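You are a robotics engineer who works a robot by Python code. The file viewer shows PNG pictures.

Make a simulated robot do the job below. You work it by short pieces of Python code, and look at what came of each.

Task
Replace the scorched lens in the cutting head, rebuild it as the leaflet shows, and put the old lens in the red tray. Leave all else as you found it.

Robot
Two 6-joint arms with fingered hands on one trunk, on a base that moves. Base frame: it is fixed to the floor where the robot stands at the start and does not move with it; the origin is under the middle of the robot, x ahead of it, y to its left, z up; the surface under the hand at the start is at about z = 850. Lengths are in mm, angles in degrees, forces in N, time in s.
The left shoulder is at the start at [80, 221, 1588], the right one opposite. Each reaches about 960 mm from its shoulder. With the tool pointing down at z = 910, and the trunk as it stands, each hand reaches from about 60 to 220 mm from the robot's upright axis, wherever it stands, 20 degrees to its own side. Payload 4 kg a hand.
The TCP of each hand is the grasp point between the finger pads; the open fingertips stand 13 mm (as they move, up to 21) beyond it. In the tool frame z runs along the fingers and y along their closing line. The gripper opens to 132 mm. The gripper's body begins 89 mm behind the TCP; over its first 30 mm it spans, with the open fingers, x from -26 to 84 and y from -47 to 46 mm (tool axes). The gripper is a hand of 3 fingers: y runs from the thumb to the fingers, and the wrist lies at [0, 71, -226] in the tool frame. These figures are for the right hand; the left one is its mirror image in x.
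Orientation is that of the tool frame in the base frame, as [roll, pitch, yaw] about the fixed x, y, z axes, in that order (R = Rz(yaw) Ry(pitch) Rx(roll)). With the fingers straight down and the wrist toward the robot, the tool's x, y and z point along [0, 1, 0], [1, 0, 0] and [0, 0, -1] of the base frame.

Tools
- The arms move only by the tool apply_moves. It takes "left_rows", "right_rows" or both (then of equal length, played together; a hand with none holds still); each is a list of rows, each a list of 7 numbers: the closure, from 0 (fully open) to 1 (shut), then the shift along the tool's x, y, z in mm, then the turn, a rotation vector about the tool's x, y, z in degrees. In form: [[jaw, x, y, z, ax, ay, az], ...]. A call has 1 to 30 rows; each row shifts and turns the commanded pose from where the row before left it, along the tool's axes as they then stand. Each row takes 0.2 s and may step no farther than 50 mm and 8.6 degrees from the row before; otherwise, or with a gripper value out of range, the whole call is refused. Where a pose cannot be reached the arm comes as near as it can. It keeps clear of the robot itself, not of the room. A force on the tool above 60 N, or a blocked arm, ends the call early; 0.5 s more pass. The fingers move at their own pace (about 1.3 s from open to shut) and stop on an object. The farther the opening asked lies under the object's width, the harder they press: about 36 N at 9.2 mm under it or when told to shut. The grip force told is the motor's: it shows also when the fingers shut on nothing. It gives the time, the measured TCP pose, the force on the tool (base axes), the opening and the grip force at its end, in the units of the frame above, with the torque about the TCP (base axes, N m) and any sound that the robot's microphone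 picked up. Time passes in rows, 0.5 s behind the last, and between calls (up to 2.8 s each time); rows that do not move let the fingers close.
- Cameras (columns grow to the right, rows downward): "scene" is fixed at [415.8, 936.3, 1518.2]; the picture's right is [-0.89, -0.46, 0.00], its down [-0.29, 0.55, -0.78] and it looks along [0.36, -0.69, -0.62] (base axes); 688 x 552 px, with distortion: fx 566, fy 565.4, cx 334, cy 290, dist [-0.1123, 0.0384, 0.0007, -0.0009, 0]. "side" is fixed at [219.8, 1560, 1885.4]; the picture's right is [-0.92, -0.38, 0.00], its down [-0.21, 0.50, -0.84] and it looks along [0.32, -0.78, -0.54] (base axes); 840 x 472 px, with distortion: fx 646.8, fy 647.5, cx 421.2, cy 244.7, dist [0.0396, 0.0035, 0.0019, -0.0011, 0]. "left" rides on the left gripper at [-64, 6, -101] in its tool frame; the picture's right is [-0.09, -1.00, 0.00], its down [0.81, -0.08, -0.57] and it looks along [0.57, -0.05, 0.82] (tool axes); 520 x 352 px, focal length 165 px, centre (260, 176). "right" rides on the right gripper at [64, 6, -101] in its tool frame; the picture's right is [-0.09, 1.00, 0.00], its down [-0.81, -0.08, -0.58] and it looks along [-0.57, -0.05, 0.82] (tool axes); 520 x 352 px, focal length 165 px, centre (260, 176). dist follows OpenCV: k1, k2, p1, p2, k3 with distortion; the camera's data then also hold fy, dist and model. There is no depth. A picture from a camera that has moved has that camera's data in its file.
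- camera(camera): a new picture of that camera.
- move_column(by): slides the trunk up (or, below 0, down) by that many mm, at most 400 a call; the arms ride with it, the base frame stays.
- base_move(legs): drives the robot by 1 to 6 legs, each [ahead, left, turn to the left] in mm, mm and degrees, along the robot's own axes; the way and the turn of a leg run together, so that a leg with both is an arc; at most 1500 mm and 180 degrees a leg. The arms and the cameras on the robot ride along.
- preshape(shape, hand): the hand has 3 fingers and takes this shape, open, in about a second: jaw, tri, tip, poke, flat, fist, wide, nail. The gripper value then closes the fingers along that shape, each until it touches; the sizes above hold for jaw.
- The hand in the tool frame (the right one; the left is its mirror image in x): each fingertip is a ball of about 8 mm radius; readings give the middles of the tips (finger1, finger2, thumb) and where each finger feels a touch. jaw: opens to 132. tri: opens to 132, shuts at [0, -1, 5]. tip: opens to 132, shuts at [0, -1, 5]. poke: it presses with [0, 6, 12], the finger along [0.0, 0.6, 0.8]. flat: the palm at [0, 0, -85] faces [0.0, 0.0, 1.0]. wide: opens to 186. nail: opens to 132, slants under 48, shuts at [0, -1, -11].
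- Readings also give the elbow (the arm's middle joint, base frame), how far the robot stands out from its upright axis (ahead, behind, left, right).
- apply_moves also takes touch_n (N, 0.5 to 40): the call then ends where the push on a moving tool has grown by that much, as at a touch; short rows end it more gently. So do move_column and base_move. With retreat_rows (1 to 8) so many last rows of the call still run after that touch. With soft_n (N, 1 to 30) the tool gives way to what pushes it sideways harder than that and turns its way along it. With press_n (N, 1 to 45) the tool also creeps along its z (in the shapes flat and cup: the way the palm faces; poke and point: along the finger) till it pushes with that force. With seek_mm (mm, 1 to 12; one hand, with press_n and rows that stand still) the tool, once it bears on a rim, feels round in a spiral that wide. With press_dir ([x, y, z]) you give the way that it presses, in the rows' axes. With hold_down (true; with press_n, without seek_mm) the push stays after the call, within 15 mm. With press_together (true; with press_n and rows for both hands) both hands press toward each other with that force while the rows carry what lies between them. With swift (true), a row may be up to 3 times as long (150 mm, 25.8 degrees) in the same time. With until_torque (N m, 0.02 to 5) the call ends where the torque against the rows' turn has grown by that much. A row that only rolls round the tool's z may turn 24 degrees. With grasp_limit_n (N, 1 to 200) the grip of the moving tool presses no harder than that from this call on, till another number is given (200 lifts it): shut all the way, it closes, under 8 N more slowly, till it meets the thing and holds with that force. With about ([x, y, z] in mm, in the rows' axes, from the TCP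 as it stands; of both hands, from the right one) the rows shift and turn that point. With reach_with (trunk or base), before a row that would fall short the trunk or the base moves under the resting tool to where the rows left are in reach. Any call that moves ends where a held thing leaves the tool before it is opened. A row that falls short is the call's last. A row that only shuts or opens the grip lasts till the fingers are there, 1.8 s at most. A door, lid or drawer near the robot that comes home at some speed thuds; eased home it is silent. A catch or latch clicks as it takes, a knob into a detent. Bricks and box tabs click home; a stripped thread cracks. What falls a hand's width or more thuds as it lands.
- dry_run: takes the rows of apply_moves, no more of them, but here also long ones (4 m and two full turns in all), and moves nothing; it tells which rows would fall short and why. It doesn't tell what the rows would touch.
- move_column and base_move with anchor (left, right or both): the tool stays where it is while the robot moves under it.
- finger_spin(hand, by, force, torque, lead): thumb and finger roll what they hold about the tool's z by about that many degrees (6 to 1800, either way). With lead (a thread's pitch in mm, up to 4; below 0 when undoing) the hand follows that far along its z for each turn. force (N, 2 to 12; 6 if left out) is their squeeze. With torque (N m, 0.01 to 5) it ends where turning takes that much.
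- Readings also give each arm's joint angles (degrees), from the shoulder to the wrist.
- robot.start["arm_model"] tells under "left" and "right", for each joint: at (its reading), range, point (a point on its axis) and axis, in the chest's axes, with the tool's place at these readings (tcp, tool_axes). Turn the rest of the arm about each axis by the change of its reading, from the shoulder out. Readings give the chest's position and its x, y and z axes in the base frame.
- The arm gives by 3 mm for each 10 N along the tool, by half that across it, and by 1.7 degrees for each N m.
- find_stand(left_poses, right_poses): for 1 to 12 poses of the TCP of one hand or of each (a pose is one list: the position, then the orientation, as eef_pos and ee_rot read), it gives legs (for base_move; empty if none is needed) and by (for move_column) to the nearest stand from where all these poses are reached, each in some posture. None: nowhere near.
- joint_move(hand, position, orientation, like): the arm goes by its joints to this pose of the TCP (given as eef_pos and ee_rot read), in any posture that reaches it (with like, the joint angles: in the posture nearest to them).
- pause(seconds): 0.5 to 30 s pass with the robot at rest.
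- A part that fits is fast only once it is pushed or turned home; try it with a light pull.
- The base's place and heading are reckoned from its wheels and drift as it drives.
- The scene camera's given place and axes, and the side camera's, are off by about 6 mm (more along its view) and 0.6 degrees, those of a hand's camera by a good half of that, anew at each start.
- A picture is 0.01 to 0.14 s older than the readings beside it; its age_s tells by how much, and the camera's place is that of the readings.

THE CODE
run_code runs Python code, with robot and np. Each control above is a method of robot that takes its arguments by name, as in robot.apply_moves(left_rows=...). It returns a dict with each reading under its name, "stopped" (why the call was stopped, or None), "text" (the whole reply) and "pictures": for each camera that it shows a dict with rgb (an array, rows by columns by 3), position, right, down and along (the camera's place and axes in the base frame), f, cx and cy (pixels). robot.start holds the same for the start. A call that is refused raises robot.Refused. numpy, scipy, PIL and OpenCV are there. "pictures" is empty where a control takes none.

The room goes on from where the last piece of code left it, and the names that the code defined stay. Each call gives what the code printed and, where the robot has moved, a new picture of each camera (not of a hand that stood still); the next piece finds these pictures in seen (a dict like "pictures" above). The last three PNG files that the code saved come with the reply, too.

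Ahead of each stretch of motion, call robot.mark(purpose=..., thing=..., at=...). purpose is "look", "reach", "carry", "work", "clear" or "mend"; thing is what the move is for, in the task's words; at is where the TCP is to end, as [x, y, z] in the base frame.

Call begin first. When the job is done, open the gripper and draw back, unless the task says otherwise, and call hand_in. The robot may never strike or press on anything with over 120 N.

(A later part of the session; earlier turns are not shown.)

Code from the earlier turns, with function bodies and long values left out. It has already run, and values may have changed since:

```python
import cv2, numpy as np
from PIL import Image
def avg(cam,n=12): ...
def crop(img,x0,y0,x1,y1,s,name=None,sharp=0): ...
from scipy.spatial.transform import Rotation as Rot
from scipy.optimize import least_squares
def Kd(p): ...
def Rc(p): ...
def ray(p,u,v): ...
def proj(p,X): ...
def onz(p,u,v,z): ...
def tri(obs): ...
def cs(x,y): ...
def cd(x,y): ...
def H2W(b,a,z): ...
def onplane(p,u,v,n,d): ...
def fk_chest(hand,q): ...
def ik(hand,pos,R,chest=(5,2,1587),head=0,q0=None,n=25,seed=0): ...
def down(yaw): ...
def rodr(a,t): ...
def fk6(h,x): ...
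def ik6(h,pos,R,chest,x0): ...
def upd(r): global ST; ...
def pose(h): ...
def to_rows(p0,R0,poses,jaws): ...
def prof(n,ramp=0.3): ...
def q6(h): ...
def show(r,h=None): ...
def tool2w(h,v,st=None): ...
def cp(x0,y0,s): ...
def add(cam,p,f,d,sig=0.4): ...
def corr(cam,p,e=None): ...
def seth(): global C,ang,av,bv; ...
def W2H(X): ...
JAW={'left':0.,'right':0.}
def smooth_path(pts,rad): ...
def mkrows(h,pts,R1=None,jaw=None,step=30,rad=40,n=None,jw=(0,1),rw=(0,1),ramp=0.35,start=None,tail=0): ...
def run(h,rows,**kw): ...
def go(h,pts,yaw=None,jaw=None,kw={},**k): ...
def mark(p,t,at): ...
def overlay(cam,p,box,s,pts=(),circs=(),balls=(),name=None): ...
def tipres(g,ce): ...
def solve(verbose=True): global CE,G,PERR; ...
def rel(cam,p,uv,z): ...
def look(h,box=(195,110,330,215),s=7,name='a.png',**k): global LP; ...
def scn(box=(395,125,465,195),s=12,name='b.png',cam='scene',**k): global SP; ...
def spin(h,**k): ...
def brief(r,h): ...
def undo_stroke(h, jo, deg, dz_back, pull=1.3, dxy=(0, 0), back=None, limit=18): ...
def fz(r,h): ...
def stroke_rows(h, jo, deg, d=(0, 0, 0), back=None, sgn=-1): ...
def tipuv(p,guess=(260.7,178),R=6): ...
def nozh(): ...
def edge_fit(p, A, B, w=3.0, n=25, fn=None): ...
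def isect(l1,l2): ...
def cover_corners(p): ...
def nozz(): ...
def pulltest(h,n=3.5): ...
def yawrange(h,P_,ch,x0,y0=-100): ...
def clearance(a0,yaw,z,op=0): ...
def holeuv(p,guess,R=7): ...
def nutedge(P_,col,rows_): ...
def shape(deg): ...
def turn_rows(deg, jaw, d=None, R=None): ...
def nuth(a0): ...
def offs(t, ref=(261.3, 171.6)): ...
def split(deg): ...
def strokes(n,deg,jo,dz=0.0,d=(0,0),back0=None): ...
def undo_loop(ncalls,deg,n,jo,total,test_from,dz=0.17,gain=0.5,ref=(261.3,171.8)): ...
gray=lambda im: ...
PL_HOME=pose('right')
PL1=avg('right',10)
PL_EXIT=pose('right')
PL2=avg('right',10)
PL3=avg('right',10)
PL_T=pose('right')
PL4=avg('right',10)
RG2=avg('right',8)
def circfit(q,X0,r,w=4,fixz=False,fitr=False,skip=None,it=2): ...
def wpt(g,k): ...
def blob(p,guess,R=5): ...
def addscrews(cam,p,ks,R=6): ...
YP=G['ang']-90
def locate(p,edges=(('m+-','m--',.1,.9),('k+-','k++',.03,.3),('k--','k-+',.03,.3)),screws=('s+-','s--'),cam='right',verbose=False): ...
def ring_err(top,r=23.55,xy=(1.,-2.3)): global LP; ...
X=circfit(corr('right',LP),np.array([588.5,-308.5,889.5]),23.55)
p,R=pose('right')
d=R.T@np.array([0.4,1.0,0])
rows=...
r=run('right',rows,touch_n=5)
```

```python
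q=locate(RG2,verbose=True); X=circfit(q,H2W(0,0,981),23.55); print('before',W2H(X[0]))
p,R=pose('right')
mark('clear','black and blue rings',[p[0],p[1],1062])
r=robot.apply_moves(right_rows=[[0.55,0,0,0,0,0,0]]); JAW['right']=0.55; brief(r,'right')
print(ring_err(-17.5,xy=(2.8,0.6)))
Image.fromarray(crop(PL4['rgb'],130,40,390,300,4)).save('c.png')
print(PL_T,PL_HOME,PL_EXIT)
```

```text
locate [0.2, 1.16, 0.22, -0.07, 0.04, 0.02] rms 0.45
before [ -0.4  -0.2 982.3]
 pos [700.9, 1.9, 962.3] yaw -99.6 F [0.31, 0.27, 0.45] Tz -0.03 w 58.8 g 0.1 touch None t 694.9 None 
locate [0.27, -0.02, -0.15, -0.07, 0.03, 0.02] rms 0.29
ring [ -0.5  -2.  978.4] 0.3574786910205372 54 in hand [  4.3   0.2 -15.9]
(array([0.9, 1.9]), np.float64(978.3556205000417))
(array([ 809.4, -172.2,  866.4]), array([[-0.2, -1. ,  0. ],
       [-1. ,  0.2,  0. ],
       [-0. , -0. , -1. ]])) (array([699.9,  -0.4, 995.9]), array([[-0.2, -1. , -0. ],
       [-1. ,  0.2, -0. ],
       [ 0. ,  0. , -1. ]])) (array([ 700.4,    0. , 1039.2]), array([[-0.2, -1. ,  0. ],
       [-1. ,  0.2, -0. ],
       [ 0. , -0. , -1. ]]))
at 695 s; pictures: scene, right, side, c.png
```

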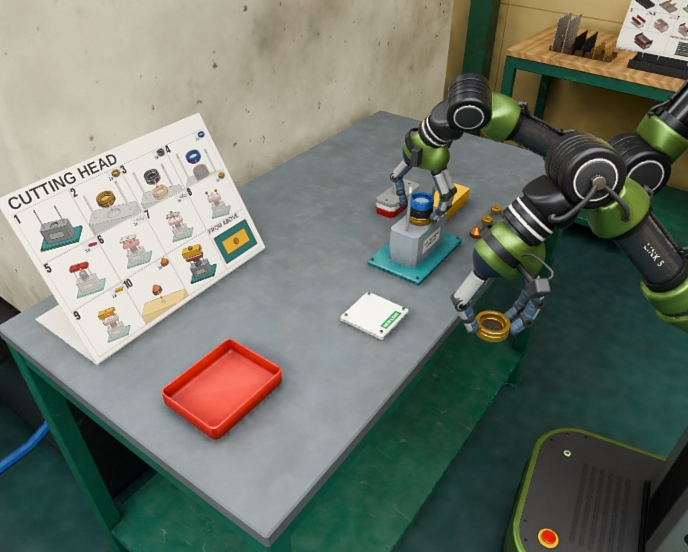

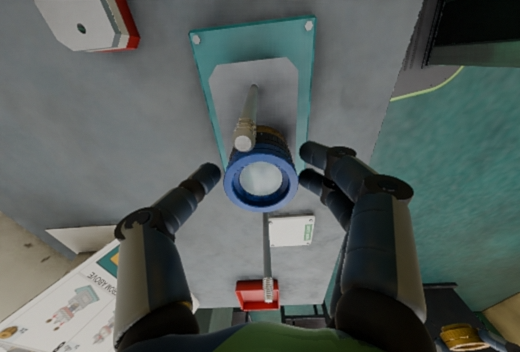

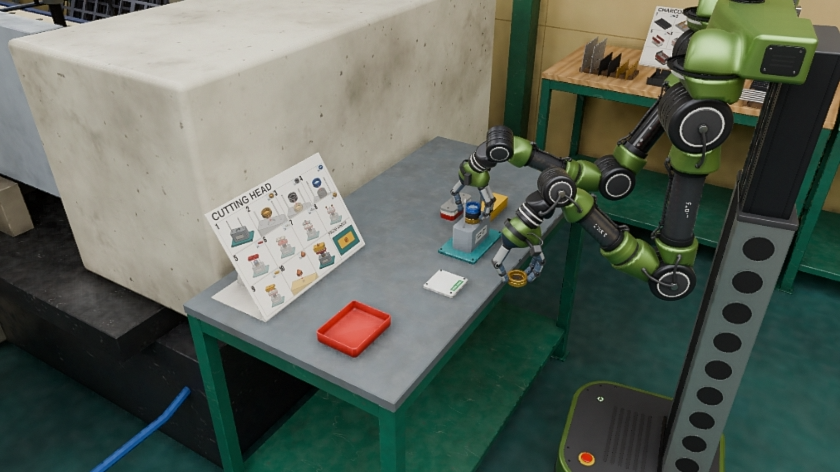

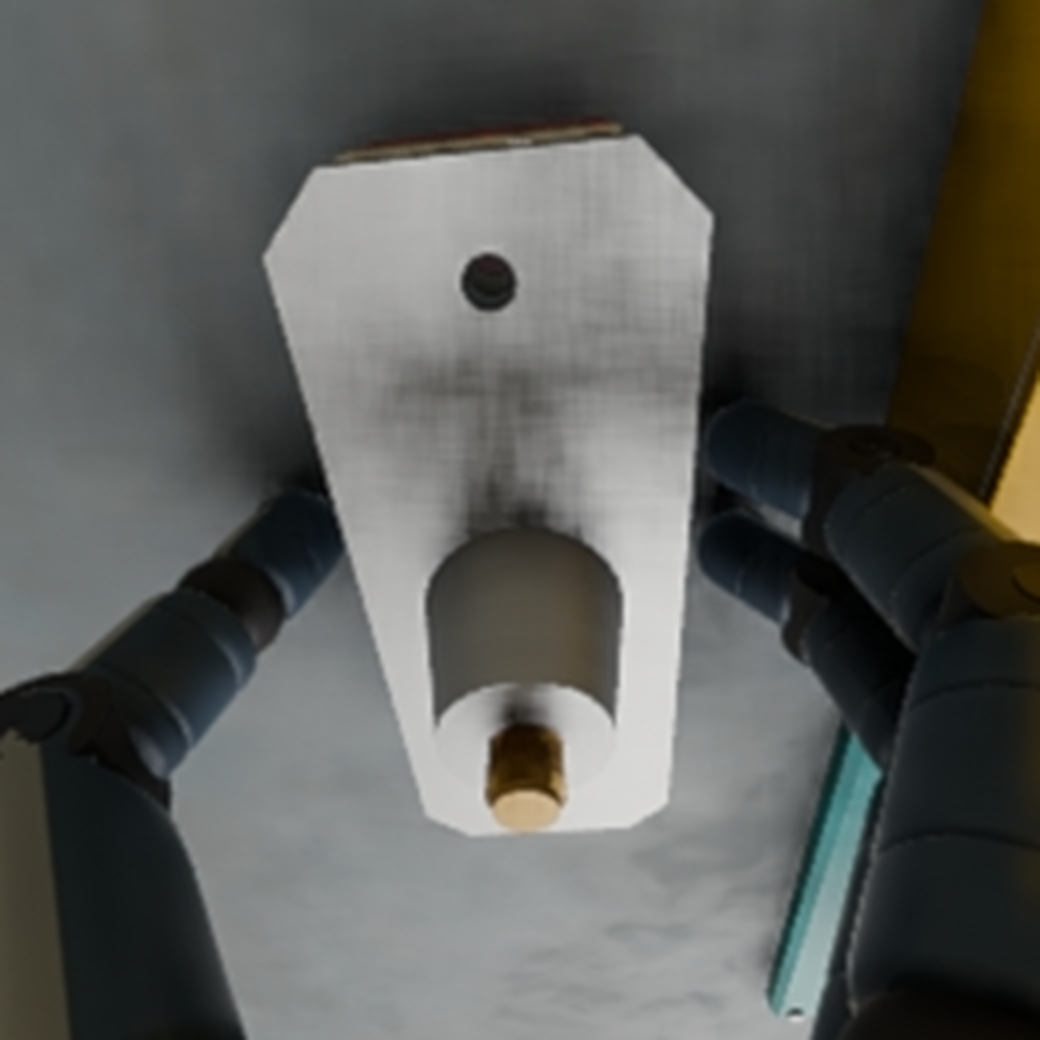

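```python
LP=avg('right',6); q=locate(LP,verbose=True); X=circfit(q,H2W(0,0,982),23.55,it=3); print('now',W2H(X[0]),X[2:])
overlay('right',LP,(160,80,360,260),5,name='a.png')
scn(box=(380,165,460,245),s=10)
```

```text
locate [0.28, -0.0, -0.16, -0.07, 0.03, 0.03] rms 0.33
now [ -0.3   0.  981.9] (0.1855378144617088, 60)
at 695 s; pictures: a.png, b.png
```

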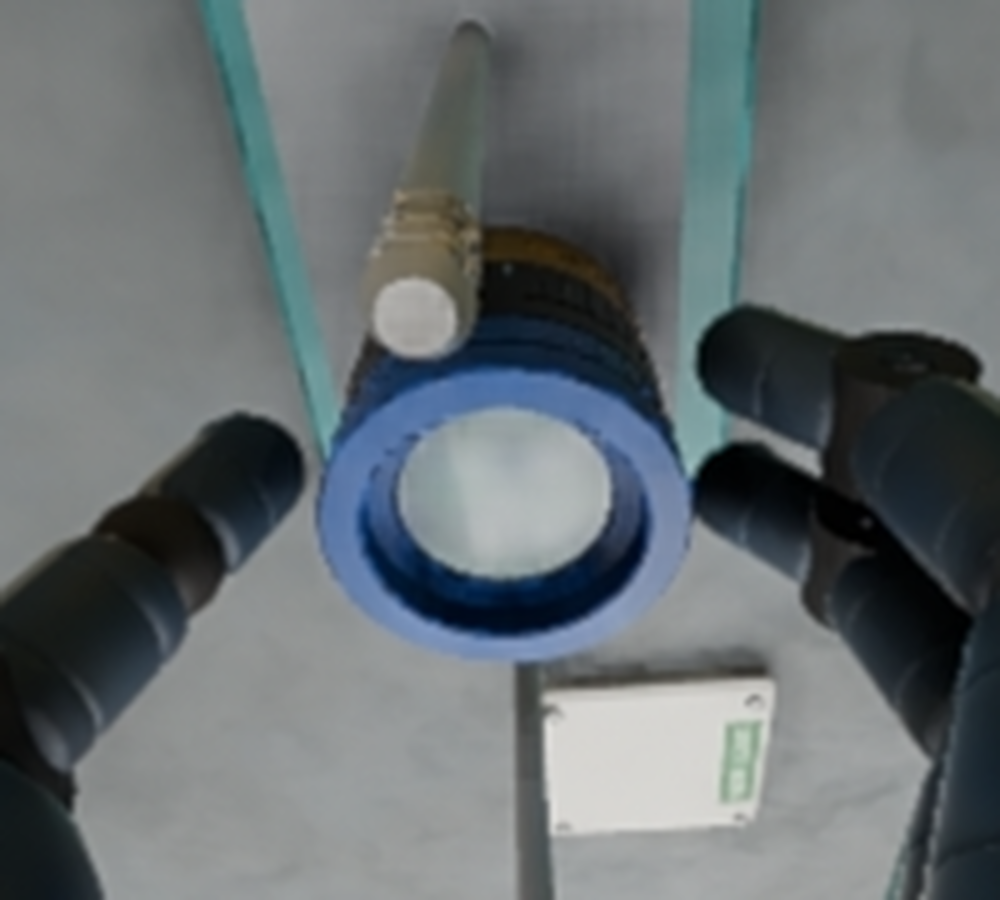

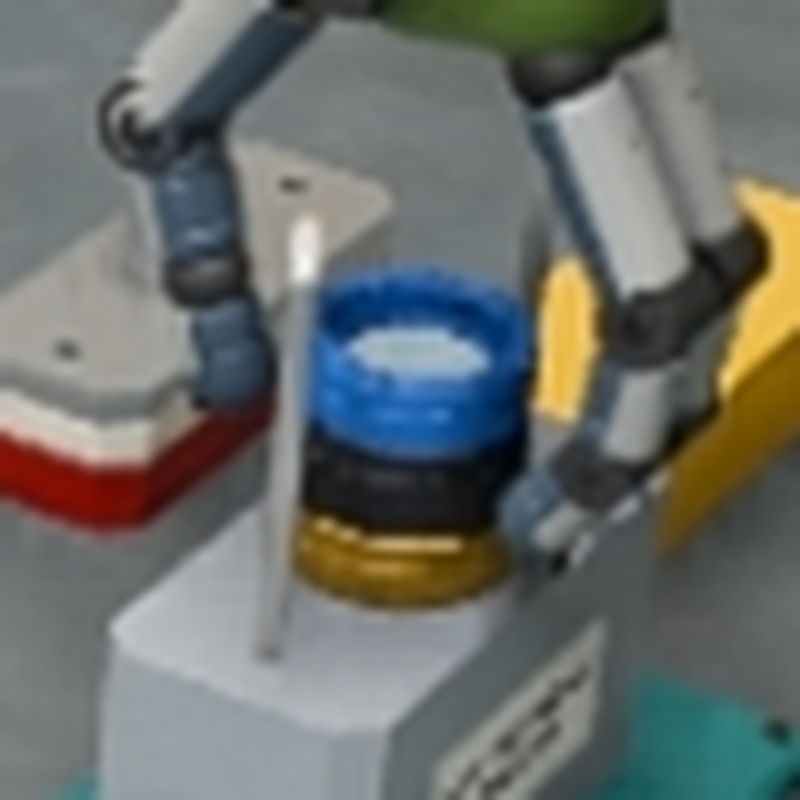

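```python
T=PL_T[0]
mark('reach','red, white and grey plates',[T[0],T[1],866.5])
p,R=pose('right')
rows=mkrows('right',[[p[0],p[1],1068],[T[0]-20,T[1]+35,1068],[T[0],T[1],1000],[T[0],T[1],908]],down(-99.9),jaw=0.48,step=34,rad=30,jw=(0.3,0.6))
print(len(rows))
r=run('right',rows)
look('right',box=(130,40,390,300),s=4)
def plate_holes(p,z,q=None):
    q=corr('right',p) if q is None else q
    return q
for nm,pp in (('PL4',PL4),('now',LP)):
    q=corr('right',pp)
    c=H2W(135,-150-49.5,888.3)
    g=proj(q,c)[0]; t=holeuv(pp,g,8); print(nm,g,t,W2H(onz(q,*t,888.3)))
```

```text
18
right pos [808.2, -173.5, 907.5] rot [-179.9, 0.1, -100.1] F [-0.7, -0.1, 1.1] T [0.03, 0.0, 0.01] w 67.5 g 0.1 tips [[11.9, 42.4, 4.9], [-11.6, 42.1, 4.9], [0.0, -43.0, 3.5]]
t 698.9 stopped None | chest axes: [[1.0, 0.0004, -0.0023], [-0.0004, 1.0, -0.0003], [0.0023, 0.0003, 1.0]]
  >> ["right joints allow a turn about the tool's z of: [100.0, 0.0]"] []
  H: [ 134.9 -152.8  907.5]
PL4 [249.3 110.4] [251.3 109.1] [ 134.  -200.   888.3]
now [253.4  97.7] [253.7  96.7] [ 134.7 -200.1  888.3]
at 699 s; pictures: scene, right, side, a.png
```

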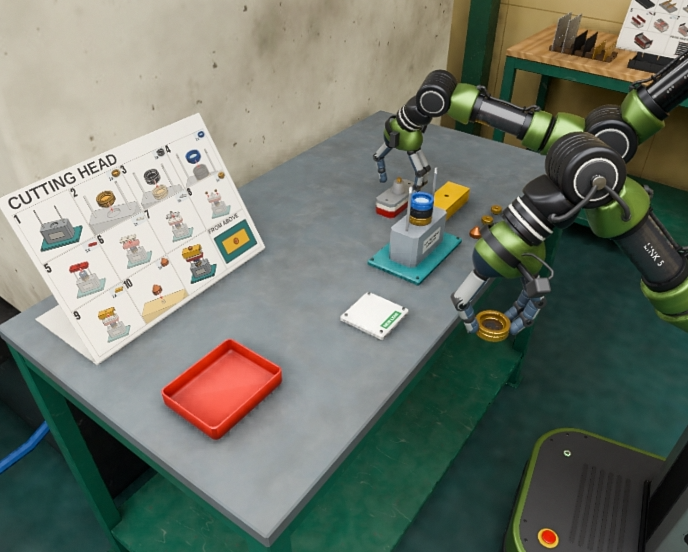

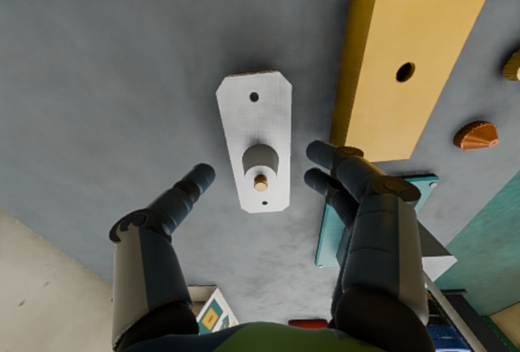

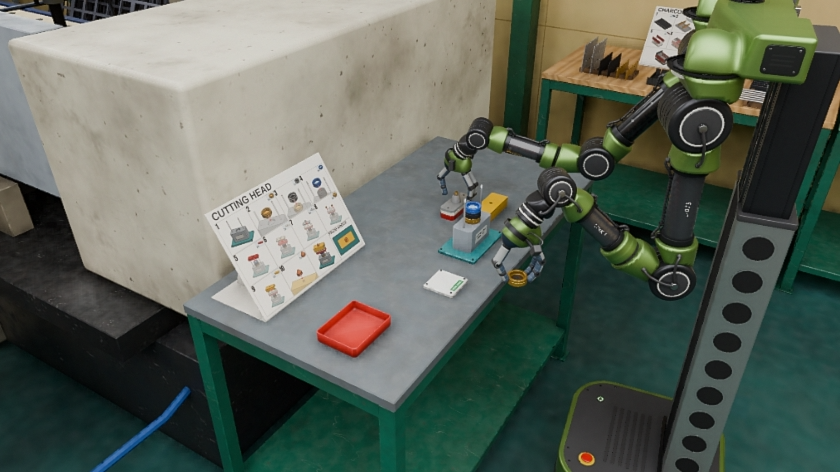

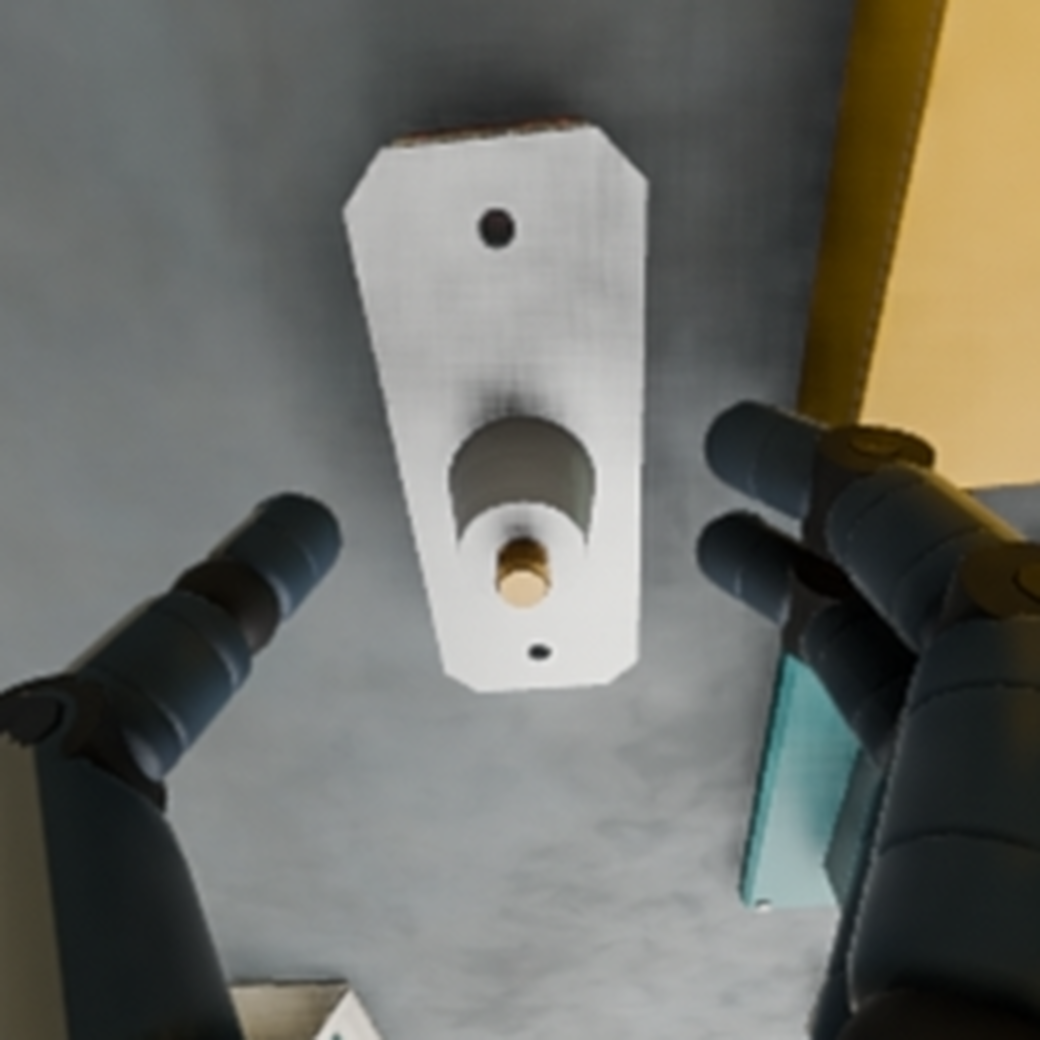

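```python
PL5=LP; q=corr('right',PL5)
h1=onz(q,*holeuv(PL5,(253.7,96.7),4),888.3); h2=onz(q,*holeuv(PL5,(264.5,202.6),3),888.3)
print(W2H(h1),W2H(h2),np.linalg.norm(h2-h1),np.degrees(np.arctan2(-(h2-h1)[0],(h2-h1)[1])))
tgt=H2W(135.3,-150.8,866.5)
r=go('right',[tgt],yaw=-99.8,step=13)
print(holeuv(avg('right',3),(251,109),6))
r=robot.apply_moves(right_rows=[[1,0,0,0,0,0,0]],grasp_limit_n=28); JAW['right']=1; show(r,'right'); print(r['right_touch'])
look('right',box=(130,40,390,300),s=4)
for nm,pp in (('PL1',PL1),('PL2',PL2),('PL3',PL3),('now',LP)): print(nm,holeuv(pp,(251,108),8))
Image.fromarray(crop(PL2['rgb'],130,40,390,300,4)).save('c.png')
scn(box=(365,150,435,225),s=10)
```

```text
[ 134.7 -200.1  888.3] [ 136.  -102.1  888.3] 97.95664754231085 -10.334190306126578
right pos [810.5, -170.3, 868.5] rot [-180.0, 0.1, -99.6] F [0.5, 0.1, -0.2] T [0.0, 0.0, 0.02] w 67.5 g 0.0 tips [[11.9, 42.4, 4.9], [-11.6, 42.1, 4.9], [0.0, -43.0, 3.5]]
t 700.5 stopped None | chest axes: [[1.0, 0.0004, -0.0024], [-0.0004, 1.0, -0.0004], [0.0024, 0.0004, 1.0]]
  >> ["right joints allow a turn about the tool's z of: [90.0, 0.0]"] []
  H: [ 136.7 -149.3  868.5]
[255.1 105.4]
right pos [811.1, -170.2, 868.0] rot [179.9, 0.1, -99.6] F [1.5, -0.2, 0.1] T [0.01, 0.08, -0.04] w 45.7 g 27.6 tips [[11.6, 32.1, 4.7], [-12.1, 32.3, 5.2], [-0.2, -29.0, 2.5]]
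t 702.6 stopped None | chest axes: [[1.0, 0.0004, -0.0026], [-0.0004, 1.0, -0.0003], [0.0026, 0.0003, 1.0]]
[[11.7, 26.8, 5.3], [-11.2, 28.1, 5.2], [0.4, -23.3, 2.8]]
PL1 [255.6 108.3]
PL2 [252.8 108.3]
PL3 [252.5 108.8]
now [254.1 105.8]
at 703 s; pictures: scene, right, side, a.png, c.png, b.png
```

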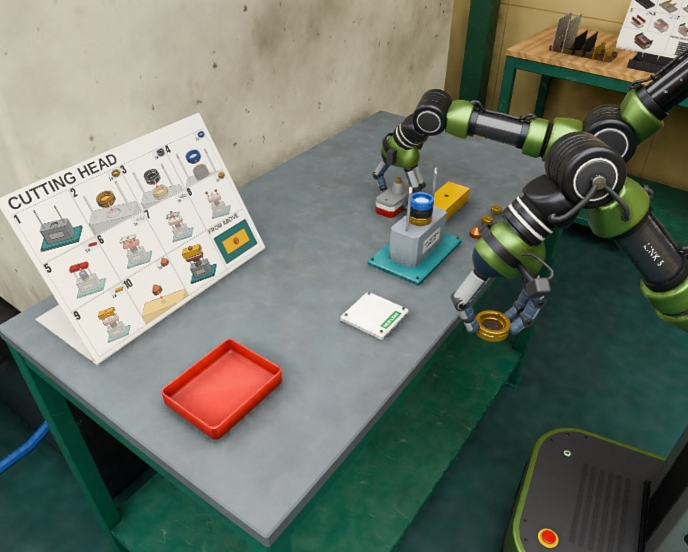

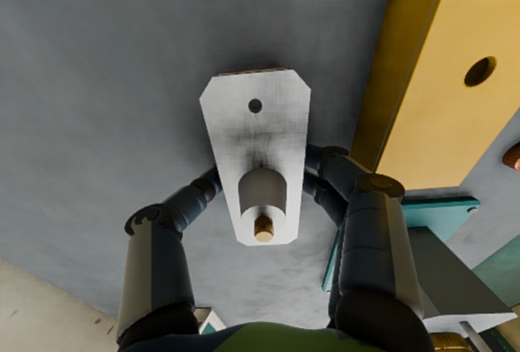

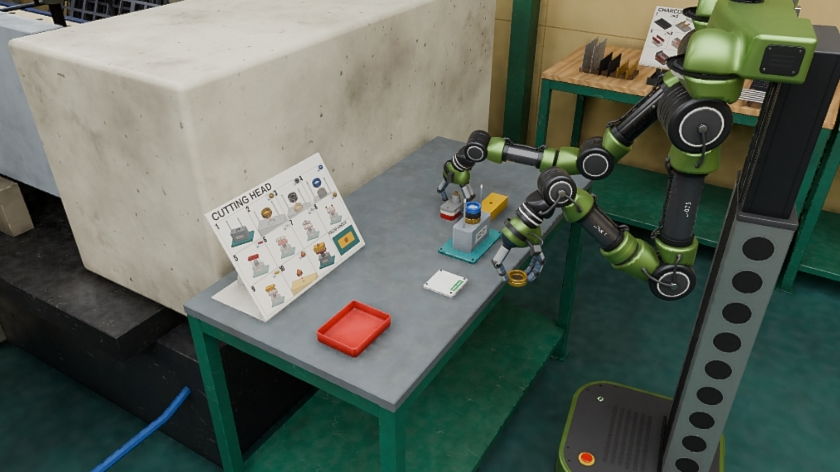

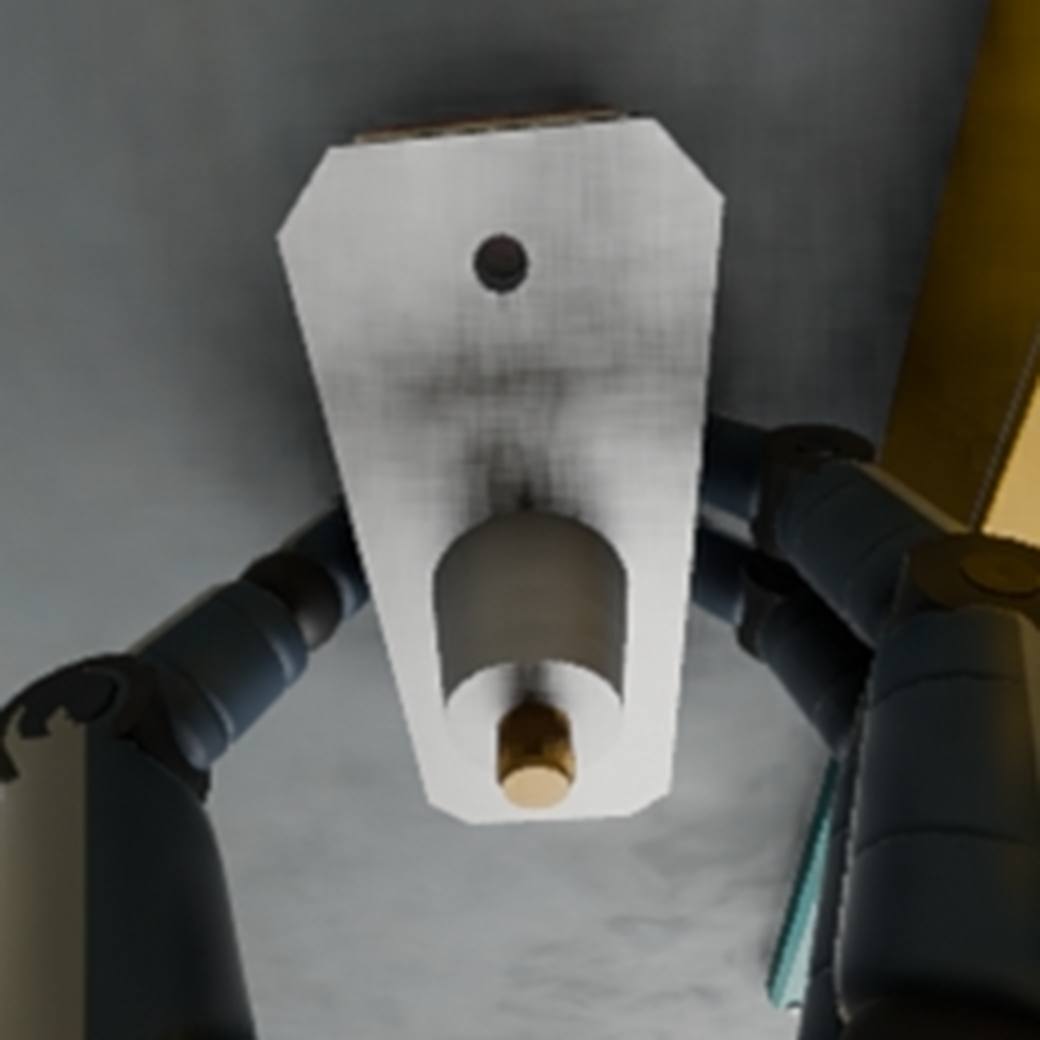

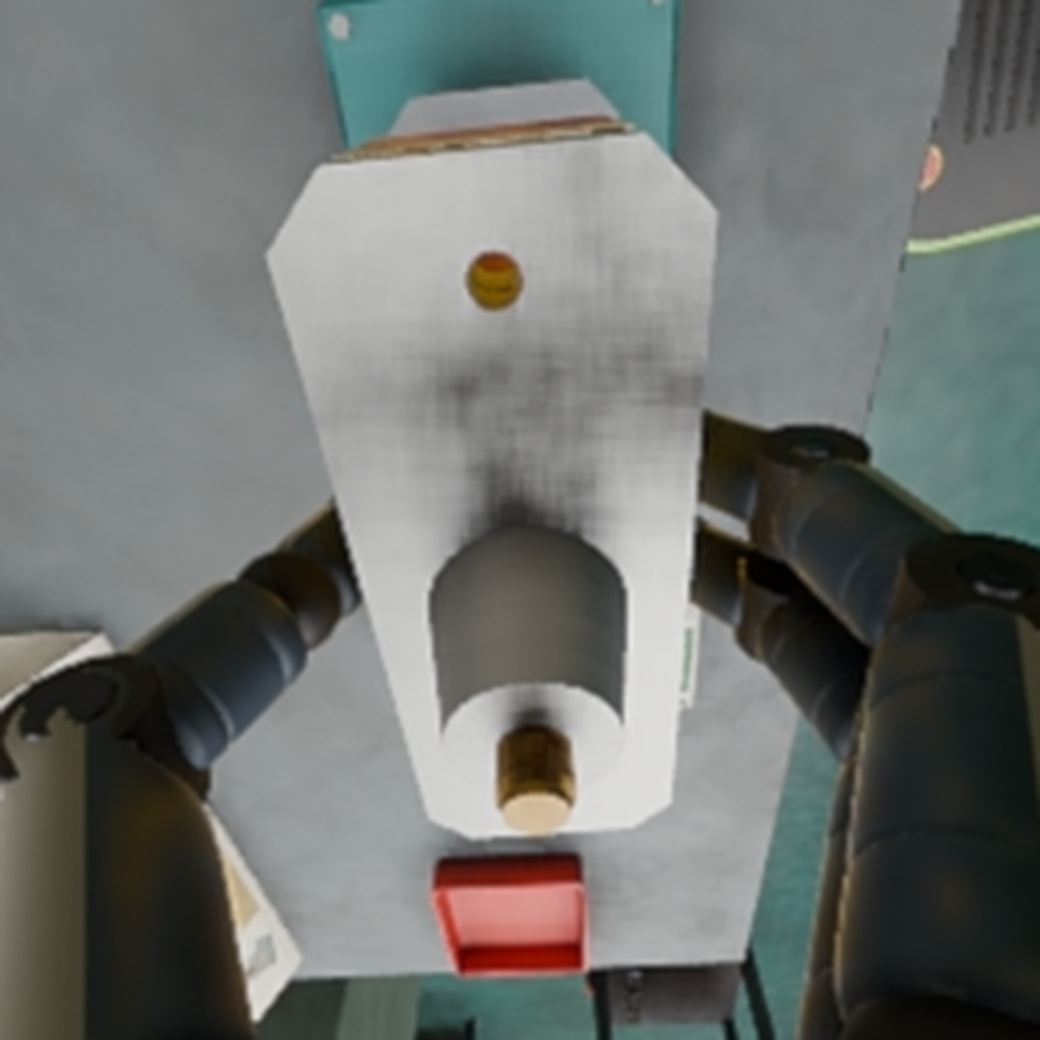

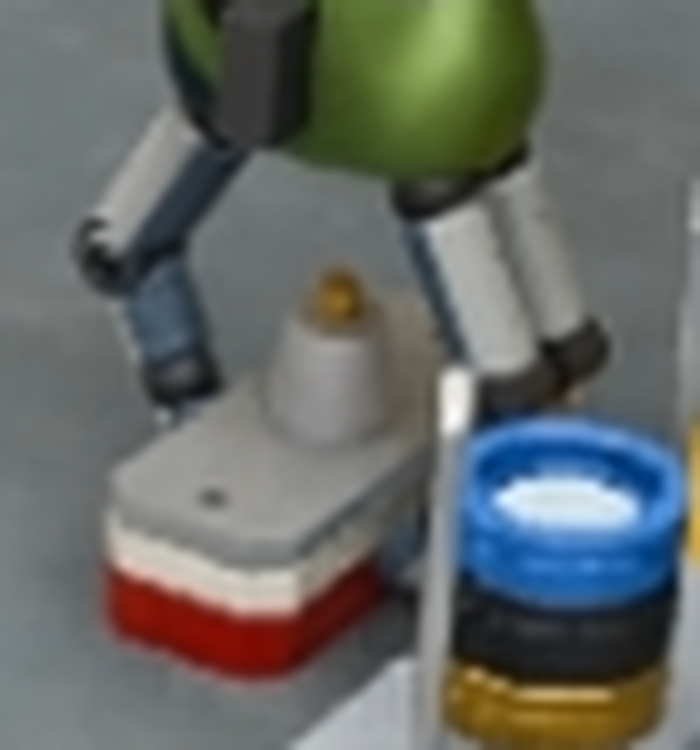

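```python
PL6=LP
def plate_model(sh):
    L,W,c,ha,sz=sh
    return np.array([[-W+c,-L,0],[W-c,-L,0],[W,-L+c,0],[W,L-c,0],[W-c,L,0],[-W+c,L,0],[-W,L-c,0],[-W,-L+c,0]],float)
def PX(x,P):  # x: b,a,z,yaw,tilt_b,tilt_a in the head frame
    Rr=Rot.from_euler('zyx',x[3:6],degrees=True).as_matrix()
    Q=np.atleast_2d(P)@Rr.T+x[:3]
    return np.array([H2W(*v) for v in Q])
def darkdisc(p,guess,rad):
    im=p['rgb'].astype(np.float32)[...,2]; c=np.array(guess,float)
    for it in range(3):
        E=[]
        for t in np.radians(np.arange(0,360,15)):
            n=np.array([np.cos(t),np.sin(t)]); ss=np.arange(max(1,rad-4),rad+4,.1); xy=(c+ss[:,None]*n).astype(np.float32)
            v=cv2.remap(im,xy[None,:,0],xy[None,:,1],cv2.INTER_CUBIC)[0]; g=np.gradient(v); g=np.maximum(0,g-.5*g.max())
            if g.sum()>0: E.append(c+n*(g*ss).sum()/g.sum())
        el=cv2.fitEllipse(np.array(E,np.float32)); c=np.array(el[0])
    return c,el[1]
def plate_obs(p,q,x,sh,ww):
    im=cv2.GaussianBlur(p['rgb'].astype(np.float32),(0,0),.4); V=PX(x,plate_model(sh)); E=[]
    for i in range(8):
        A,B=V[i],V[(i+1)%8]; uv=proj(q,[A,B]); d=uv[1]-uv[0]; ln=np.linalg.norm(d); d/=ln; n=np.array([-d[1],d[0]])
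        cen=proj(q,V.mean(0))[0]
        if n@(uv[0]-cen)<0: n=-n
        for t in np.linspace(.15,.85,int(np.clip(ln/4,3,20))):
            c=proj(q,A+(B-A)*t)[0]; ss=np.arange(-ww,ww+.01,.1); xy=(c+ss[:,None]*n).astype(np.float32)
            v=cv2.remap(im,xy[None,:,0],xy[None,:,1],cv2.INTER_CUBIC)[0][:,2]; g=-np.gradient(v)
            if g.max()>1.2:
                j=g.argmax(); g=np.maximum(0,g-.5*g.max())*(np.abs(ss-ss[j])<1.3); E.append((i,t,n,c+n*(g*ss).sum()/g.sum()))
    hg=proj(q,PX(x,[0,-sh[3],0]))[0]; hc=darkdisc(p,holeuv(p,hg,6),6.5 if np.linalg.norm(PX(x,[0,-sh[3],0])[0]-q['position'])<95 else 4.5)[0]
    return E,hc
def plate_res(q,x,sh,E,hc):
    V=PX(x,plate_model(sh)); P_=np.array([V[i]+(V[(i+1)%8]-V[i])*t for i,t,_,_ in E])
    r=((proj(q,P_)-[e[3] for e in E])*[e[2] for e in E]).sum(1)/.3
    return np.r_[r,(proj(q,PX(x,[0,-sh[3],0]))[0]-hc)/.15]
SH=[62.5,25,9,49.5,34.7]
def plate_fit(p,q,x0,sh=None,tilt=.3,fitsh=False,zs=30):
    sh=list(SH if sh is None else sh); x=np.array(x0,float)
    for ww in (5,2.5,1.6):
        E,hc=plate_obs(p,q,x,sh,ww)
        def f(v):
            s2=list(v[6:10])+[sh[4]] if fitsh else sh
            return np.r_[plate_res(q,v[:6],s2,E,hc),v[4:6]/tilt,(v[2]-x0[2])/zs]
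        s=least_squares(f,np.r_[x,sh[:4]] if fitsh else x,loss='soft_l1'); x=s.x[:6]
        if fitsh: sh=list(s.x[6:10])+[sh[4]]
    return x,sh,np.sqrt(np.mean(s.fun**2)),len(E)
np.set_printoptions(precision=2,suppress=True)
for nm,pp,x0 in (('PL4',PL4,[134,-150.5,888.3,0,0,0]),('PL5',PL5,[135,-150.6,888.3,0,0,0]),('PL6',PL6,[135,-150.6,888.3,0,0,0]),('PL1',PL1,[0,0,1018.3,0,0,0]),('PL2',PL2,[0,0,1061.5,0,0,0])):
    x,sh,e,n=plate_fit(pp,corr('right',pp),x0,fitsh=True,zs=.05); print(nm,x,np.array(sh),round(e,2),n)
```

```text
PL4 [ 134.53 -150.18  888.3    -0.77   -0.02    0.01] [62.04 24.72  7.95 49.31 34.7 ] 0.42 85
PL5 [ 135.37 -150.96  888.3    -0.71   -0.05    0.11] [62.03 24.8   7.95 49.14 34.7 ] 0.59 74
PL6 [ 137.32 -152.09  888.3    -0.92   -0.06    0.  ] [61.63 24.65  7.91 48.94 34.7 ] 0.5 87
PL1 [  -0.14    1.41 1018.3    -0.26   -0.03   -0.02] [63.13 25.19  8.16 51.08 34.7 ] 1.13 84
PL2 [  -1.18    1.27 1061.5    -0.39   -0.49   -0.19] [62.33 24.91  7.99 49.47 34.7 ] 0.62 86
at 703 s; pictures: none, as the robot has not moved
```

```python
SH=[62.5,25,8,49.5,34.7]
def inhand(p,pr,x0):
    q=corr('right',p); x,sh,e,n=plate_fit(p,q,x0,tilt=1.0); c=PX(x,[0,0,0])[0]
    return pr[1].T@(c-pr[0]),x,e
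def plate_head(p,z):
    q=locate(p,edges=(('m+-','m--',.1,.9),),verbose=True)
    x,sh,e,n=plate_fit(p,q,[0,0,z,0,0,0],tilt=1.0); 
    print(' top',x,round(e,2),' holes at the bottom',W2H(PX(x,[0,-49.5,-37.3])[0]),W2H(PX(x,[0,49.5,-37.3])[0])); return x
print(inhand(PL6,pose('right'),[137,-152,888.3,0,0,0]))
print(inhand(PL2,PL_EXIT,[-1,1,1061.5,0,0,0]))
plate_head(PL2,1061.5)
plate_head(PL1,1018.3)
print({k:W2H(wpt(G,k)) for k in ('s+-','s--','m+-','m--')})
print(G)
Image.fromarray(PL2['rgb']).resize((1040,704)).save('a.png')
```

```text
(array([  2.07,  -0.11, -19.12]), array([ 137.38, -151.15,  887.12,   -0.92,   -0.11,    0.06]), np.float64(0.5404292610586856))
(array([ -1.1,   0.9, -22. ]), array([  -1.22,    1.46, 1061.2 ,   -0.34,   -0.8 ,   -0.12]), np.float64(0.808854024340693))
locate [-0.18, 0.17, -0.37, -0.13, 0.03, -0.01] rms 0.45
 top [  -1.      1.19 1061.44   -0.37   -0.82   -0.25] 0.75  holes at the bottom [  -0.79  -48.47 1024.36] [  -0.15   50.52 1023.94]
locate [0.21, -0.07, -0.36, -0.11, 0.04, -0.05] rms 0.48
 top [  -0.35    0.35 1018.9    -0.29   -0.05    0.12] 1.97  holes at the bottom [ -0.57 -49.07 981.49] [ -0.06  49.93 981.7 ]
{'s+-': array([ 52.43, -87.29, 862.79]), 's--': array([-52.43, -87.29, 862.79]), 'm+-': array([ 23.2 , -65.95, 932.18]), 'm--': array([-23.2 , -65.95, 932.18])}
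{'cx': np.float64(700.6157633476358), 'cy': np.float64(-0.3593127829060974), 'ang': np.float64(-9.592205672102232), 'sb': np.float64(52.43253939844665), 'sa': np.float64(87.29394514978553), 'sz': np.float64(862.7917587276174), 'cb': np.float64(28.76886858703634), 'ca': np.float64(66.23132592347629), 'cz': np.float64(1046.9258888346542), 'cbz': np.float64(1013.0592663614705), 'cang': np.float64(-0.2111229927719066), 'nz': np.float64(1068.690288709726), 'ra': np.float64(49.51454836757564), 'rz': np.float64(932.181629717546), 'lx': np.float64(697.7183996817266), 'ly': np.float64(222.4047929640666), 'lang': np.float64(-9.303904445254373), 'lb': np.float64(37.18004215955254), 'la': np.float64(37.37702852173849), 'lz': np.float64(862.3734998667728), 'tipdz': np.float64(0.6263942584580087), 'kb': np.float64(31.040640847613663), 'ka1': np.float64(57.87515096169698), 'kb1': np.float64(23.199853689053143), 'ka': np.float64(65.94774880903894), 'rtz': np.float64(1025.5958604540044)}
at 703 s; pictures: a.png
```

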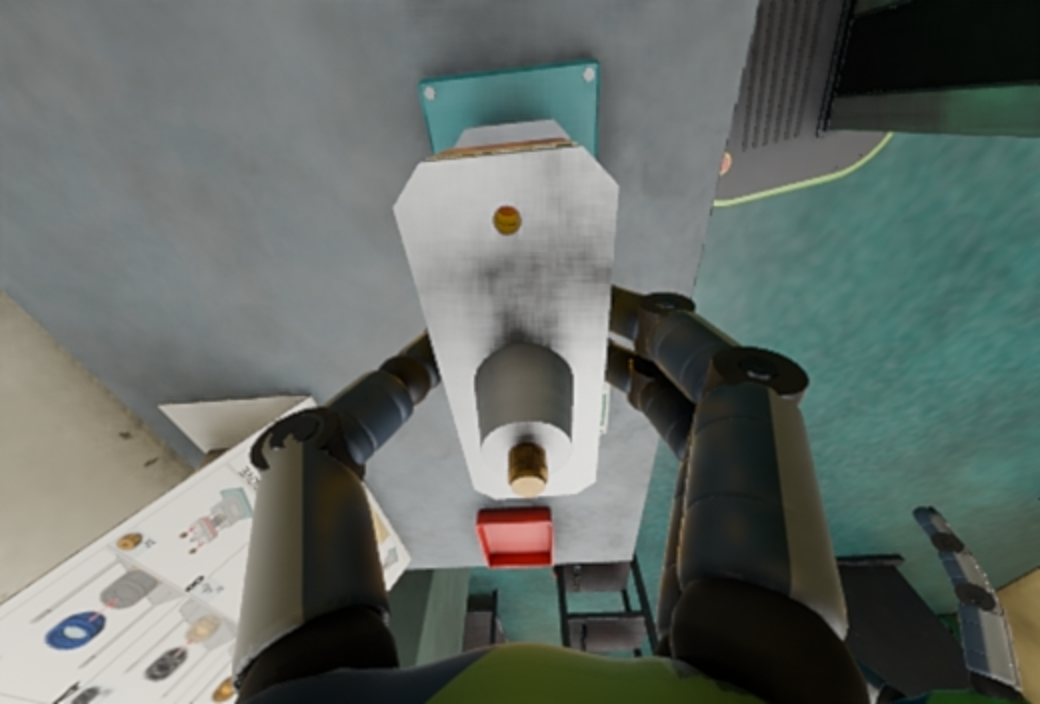

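```python
tg=H2W(-0.5,2.5,1047)
mark('carry','red, white and grey plates',[tg[0],tg[1],998])
p,R=pose('right')
rows=mkrows('right',[[p[0],p[1],985],H2W(85,-95,1064),[tg[0],tg[1],1064],tg],down(-99.0),step=22,rad=22)
print(len(rows))
r=run('right',rows)
LP=avg('right',8); x=plate_head(LP,pose('right')[0][2]+19.1)
print(inhand(LP,pose('right'),x))
overlay('right',LP,(130,20,390,280),4,name='a.png')
scn(box=(385,130,465,210),s=11)
```

```text
24
right pos [699.7, 2.0, 1048.6] rot [-179.9, 0.1, -99.1] F [-0.1, -0.5, -5.0] T [0.04, 0.01, -0.02] w 45.7 g 28.1 tips [[11.6, 32.1, 4.7], [-12.1, 32.3, 5.2], [-0.2, -29.0, 2.5]]
t 708.4 stopped None | chest axes: [[1.0, 0.0004, -0.0026], [-0.0004, 1.0, -0.0008], [0.0026, 0.0008, 1.0]]
  >> ["right joints allow a turn about the tool's z of: [50.0, -20.0]"] ['right_touch: [[11.4, 26.4, 4.7], [-11.1, 27.1, 4.1], [-0.2, -22.9, 3.1]]']
  H: [  -1.3     2.17 1048.6 ]
locate [-0.28, -0.63, -0.42, -0.15, 0.02, 0.0] rms 0.42
 top [  -2.8     2.05 1065.78   -0.29   -0.94    0.18] 1.11  holes at the bottom [  -2.44  -47.33 1028.33] [  -1.94   51.67 1028.65]
(array([ -0.92,   1.7 , -17.39]), array([  -3.03,    3.05, 1065.99,   -0.29,   -0.89,    0.33]), np.float64(1.0980052184290554))
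at 708 s; pictures: scene, right, side, a.png, b.png
```

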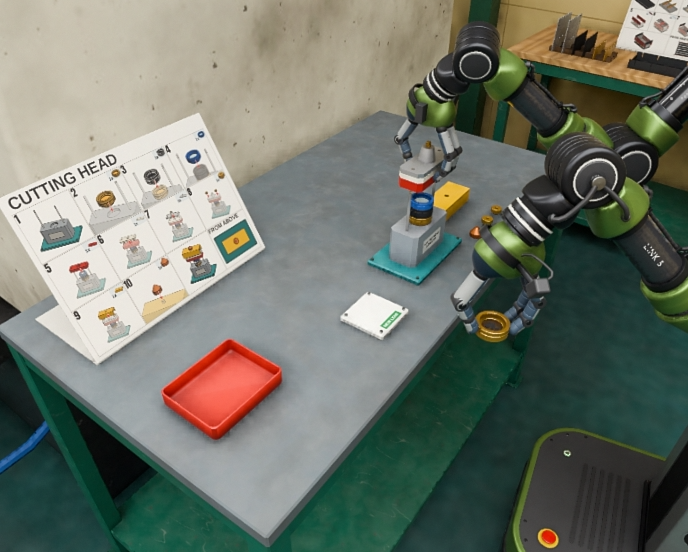

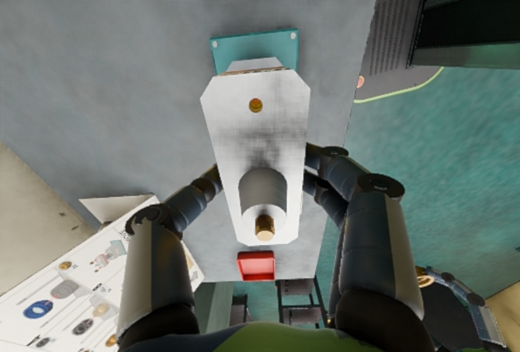

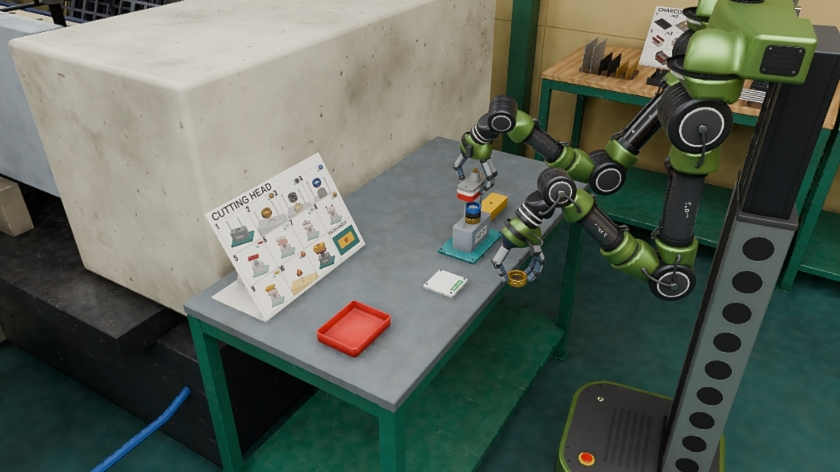

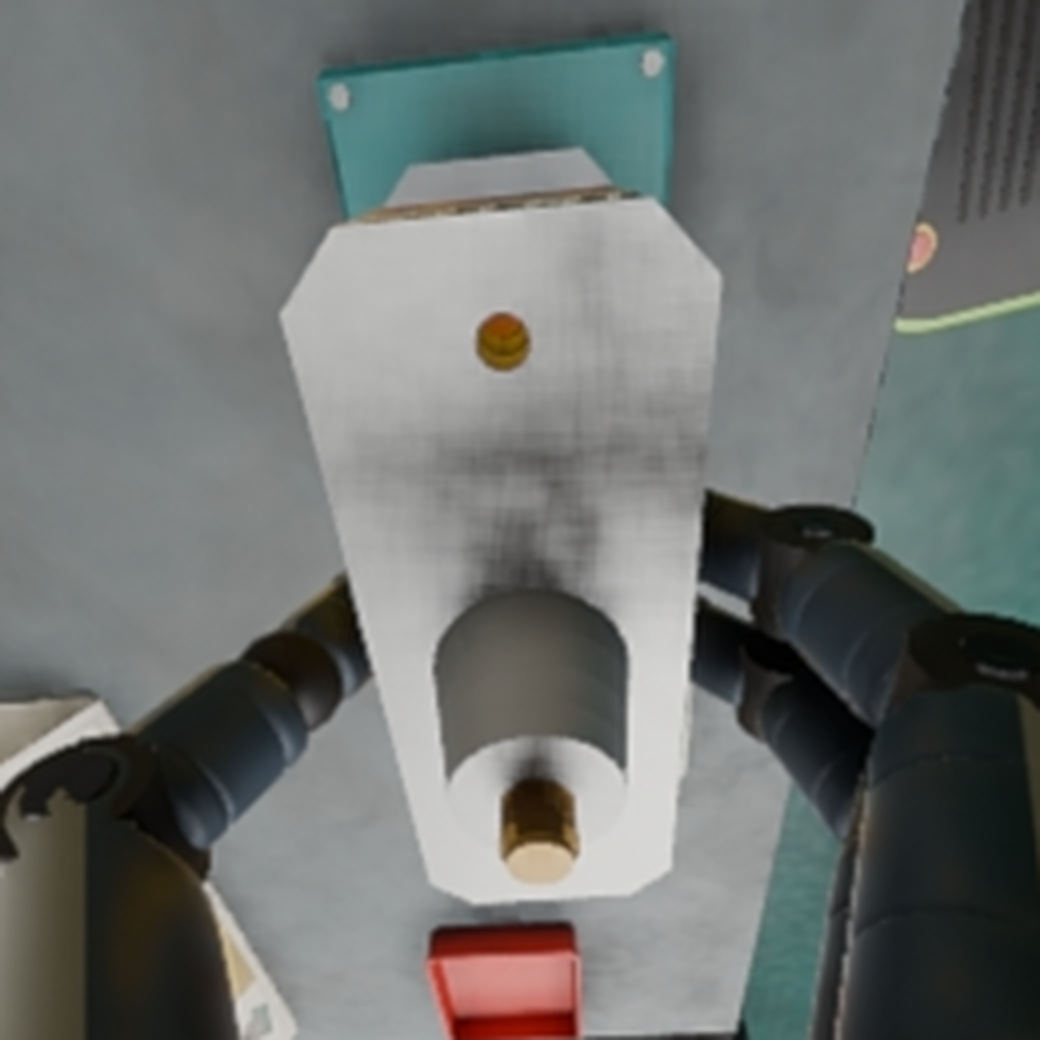

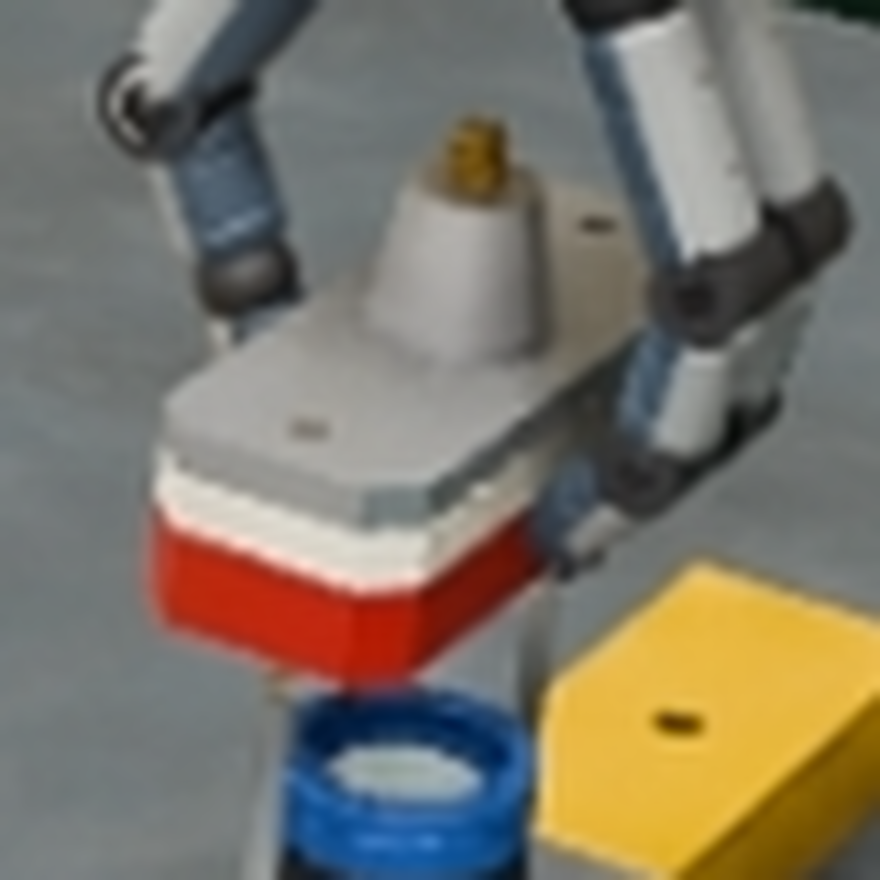

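```python
PL7=LP
def pfit(p,q,x0,n=4,tilt=1.0):
    x=np.array(x0,float)
    for i in range(n):
        x,sh,e,k=plate_fit(p,q,x,tilt=tilt)
    return x,e
def plate_head(p,z,draw=None,x0=None):
    q=locate(p,edges=(('m+-','m--',.1,.9),),verbose=True)
    x,e=pfit(p,q,[0,0,z,0,0,0] if x0 is None else x0)
    print(' top',x,round(e,2),' holes at the bottom',W2H(PX(x,[0,-49.5,-37.3])[0]),W2H(PX(x,[0,49.5,-37.3])[0]))
    E,hc=plate_obs(p,q,x,SH,1.6); r=plate_res(q,x,SH,E,hc)*.3
    print('  per edge',[round(float(np.median([r[j] for j,e_ in enumerate(E) if e_[0]==i] or [9])),2) for i in range(8)],r[-2:]/2,hc, 'stud',proj(q,PX(x,[0,0,34.7]))[0])
    return x
for pp,z in ((PL7,1067),(PL2,1061.5),(PL1,1018.3)): plate_head(pp,z)
for pp,x0 in ((PL6,[137,-152,888.3,0,0,0]),(PL3,[134.5,-150,888.3,0,0,0]),(PL4,[134.5,-150,888.3,0,0,0])):
    q=corr('right',pp); x,e=pfit(pp,q,x0); print(x,e, darkdisc(pp,holeuv(pp,(253,107),6),6.5), proj(q,PX(x,[0,0,34.7]))[0])
Image.fromarray(np.hstack([crop(pp['rgb'],225,85,285,125,8) for pp in (PL7,PL6,PL2)])).save('a.png')
Image.fromarray(np.hstack([crop(pp['rgb'],232,205,292,255,8) for pp in (PL7,PL6,PL2)])).save('b.png')
```

```text
locate [-0.28, -0.63, -0.42, -0.15, 0.02, 0.0] rms 0.42
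 top [  -2.79    2.06 1065.79   -0.3    -0.89    0.18] 1.09  holes at the bottom [  -2.47  -47.33 1028.34] [  -1.95   51.67 1028.65]
  per edge [-0.05, 0.07, -0.08, 0.12, -0.01, 0.16, -0.28, 0.13] [0.05 0.13] [255.2  105.11] stud [264.94 234.71]
locate [-0.18, 0.17, -0.37, -0.13, 0.03, -0.01] rms 0.45
 top [  -1.      1.18 1061.45   -0.37   -0.82   -0.25] 0.81  holes at the bottom [  -0.79  -48.47 1024.36] [  -0.15   50.52 1023.94]
  per edge [0.05, 0.01, 0.08, -0.04, -0.02, 0.13, -0.05, 0.03] [0.06 0.17] [253.14 109.78] stud [263.55 242.02]
locate [0.21, -0.07, -0.36, -0.11, 0.04, -0.05] rms 0.48
 top [  -0.35    0.35 1018.9    -0.29   -0.06    0.12] 1.96  holes at the bottom [ -0.56 -49.08 981.5 ] [ -0.05  49.92 981.7 ]
  per edge [-0.0, -0.1, 0.05, 0.17, -0.1, 0.27, -0.13, 0.17] [-0.15  2.3 ] [252.36 107.77] stud [261.8  243.05]
[ 137.38 -151.15  887.12   -0.91   -0.12    0.06] 0.5369942353270891 (array([254.79, 105.51]), (13.469258308410645, 14.4830322265625)) [263.58 235.93]
[ 133.78 -149.76  887.87   -0.77   -0.92    0.17] 0.5507147619673951 (array([252.97, 109.83]), (13.810253143310547, 14.625914573669434)) [263.49 241.75]
[ 134.6  -149.65  887.44   -0.76   -0.02    0.22] 0.4550683350726685 (array([251.73, 110.23]), (13.595718383789062, 14.475229263305664)) [261.12 241.51]
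at 708 s; pictures: a.png, b.png
```

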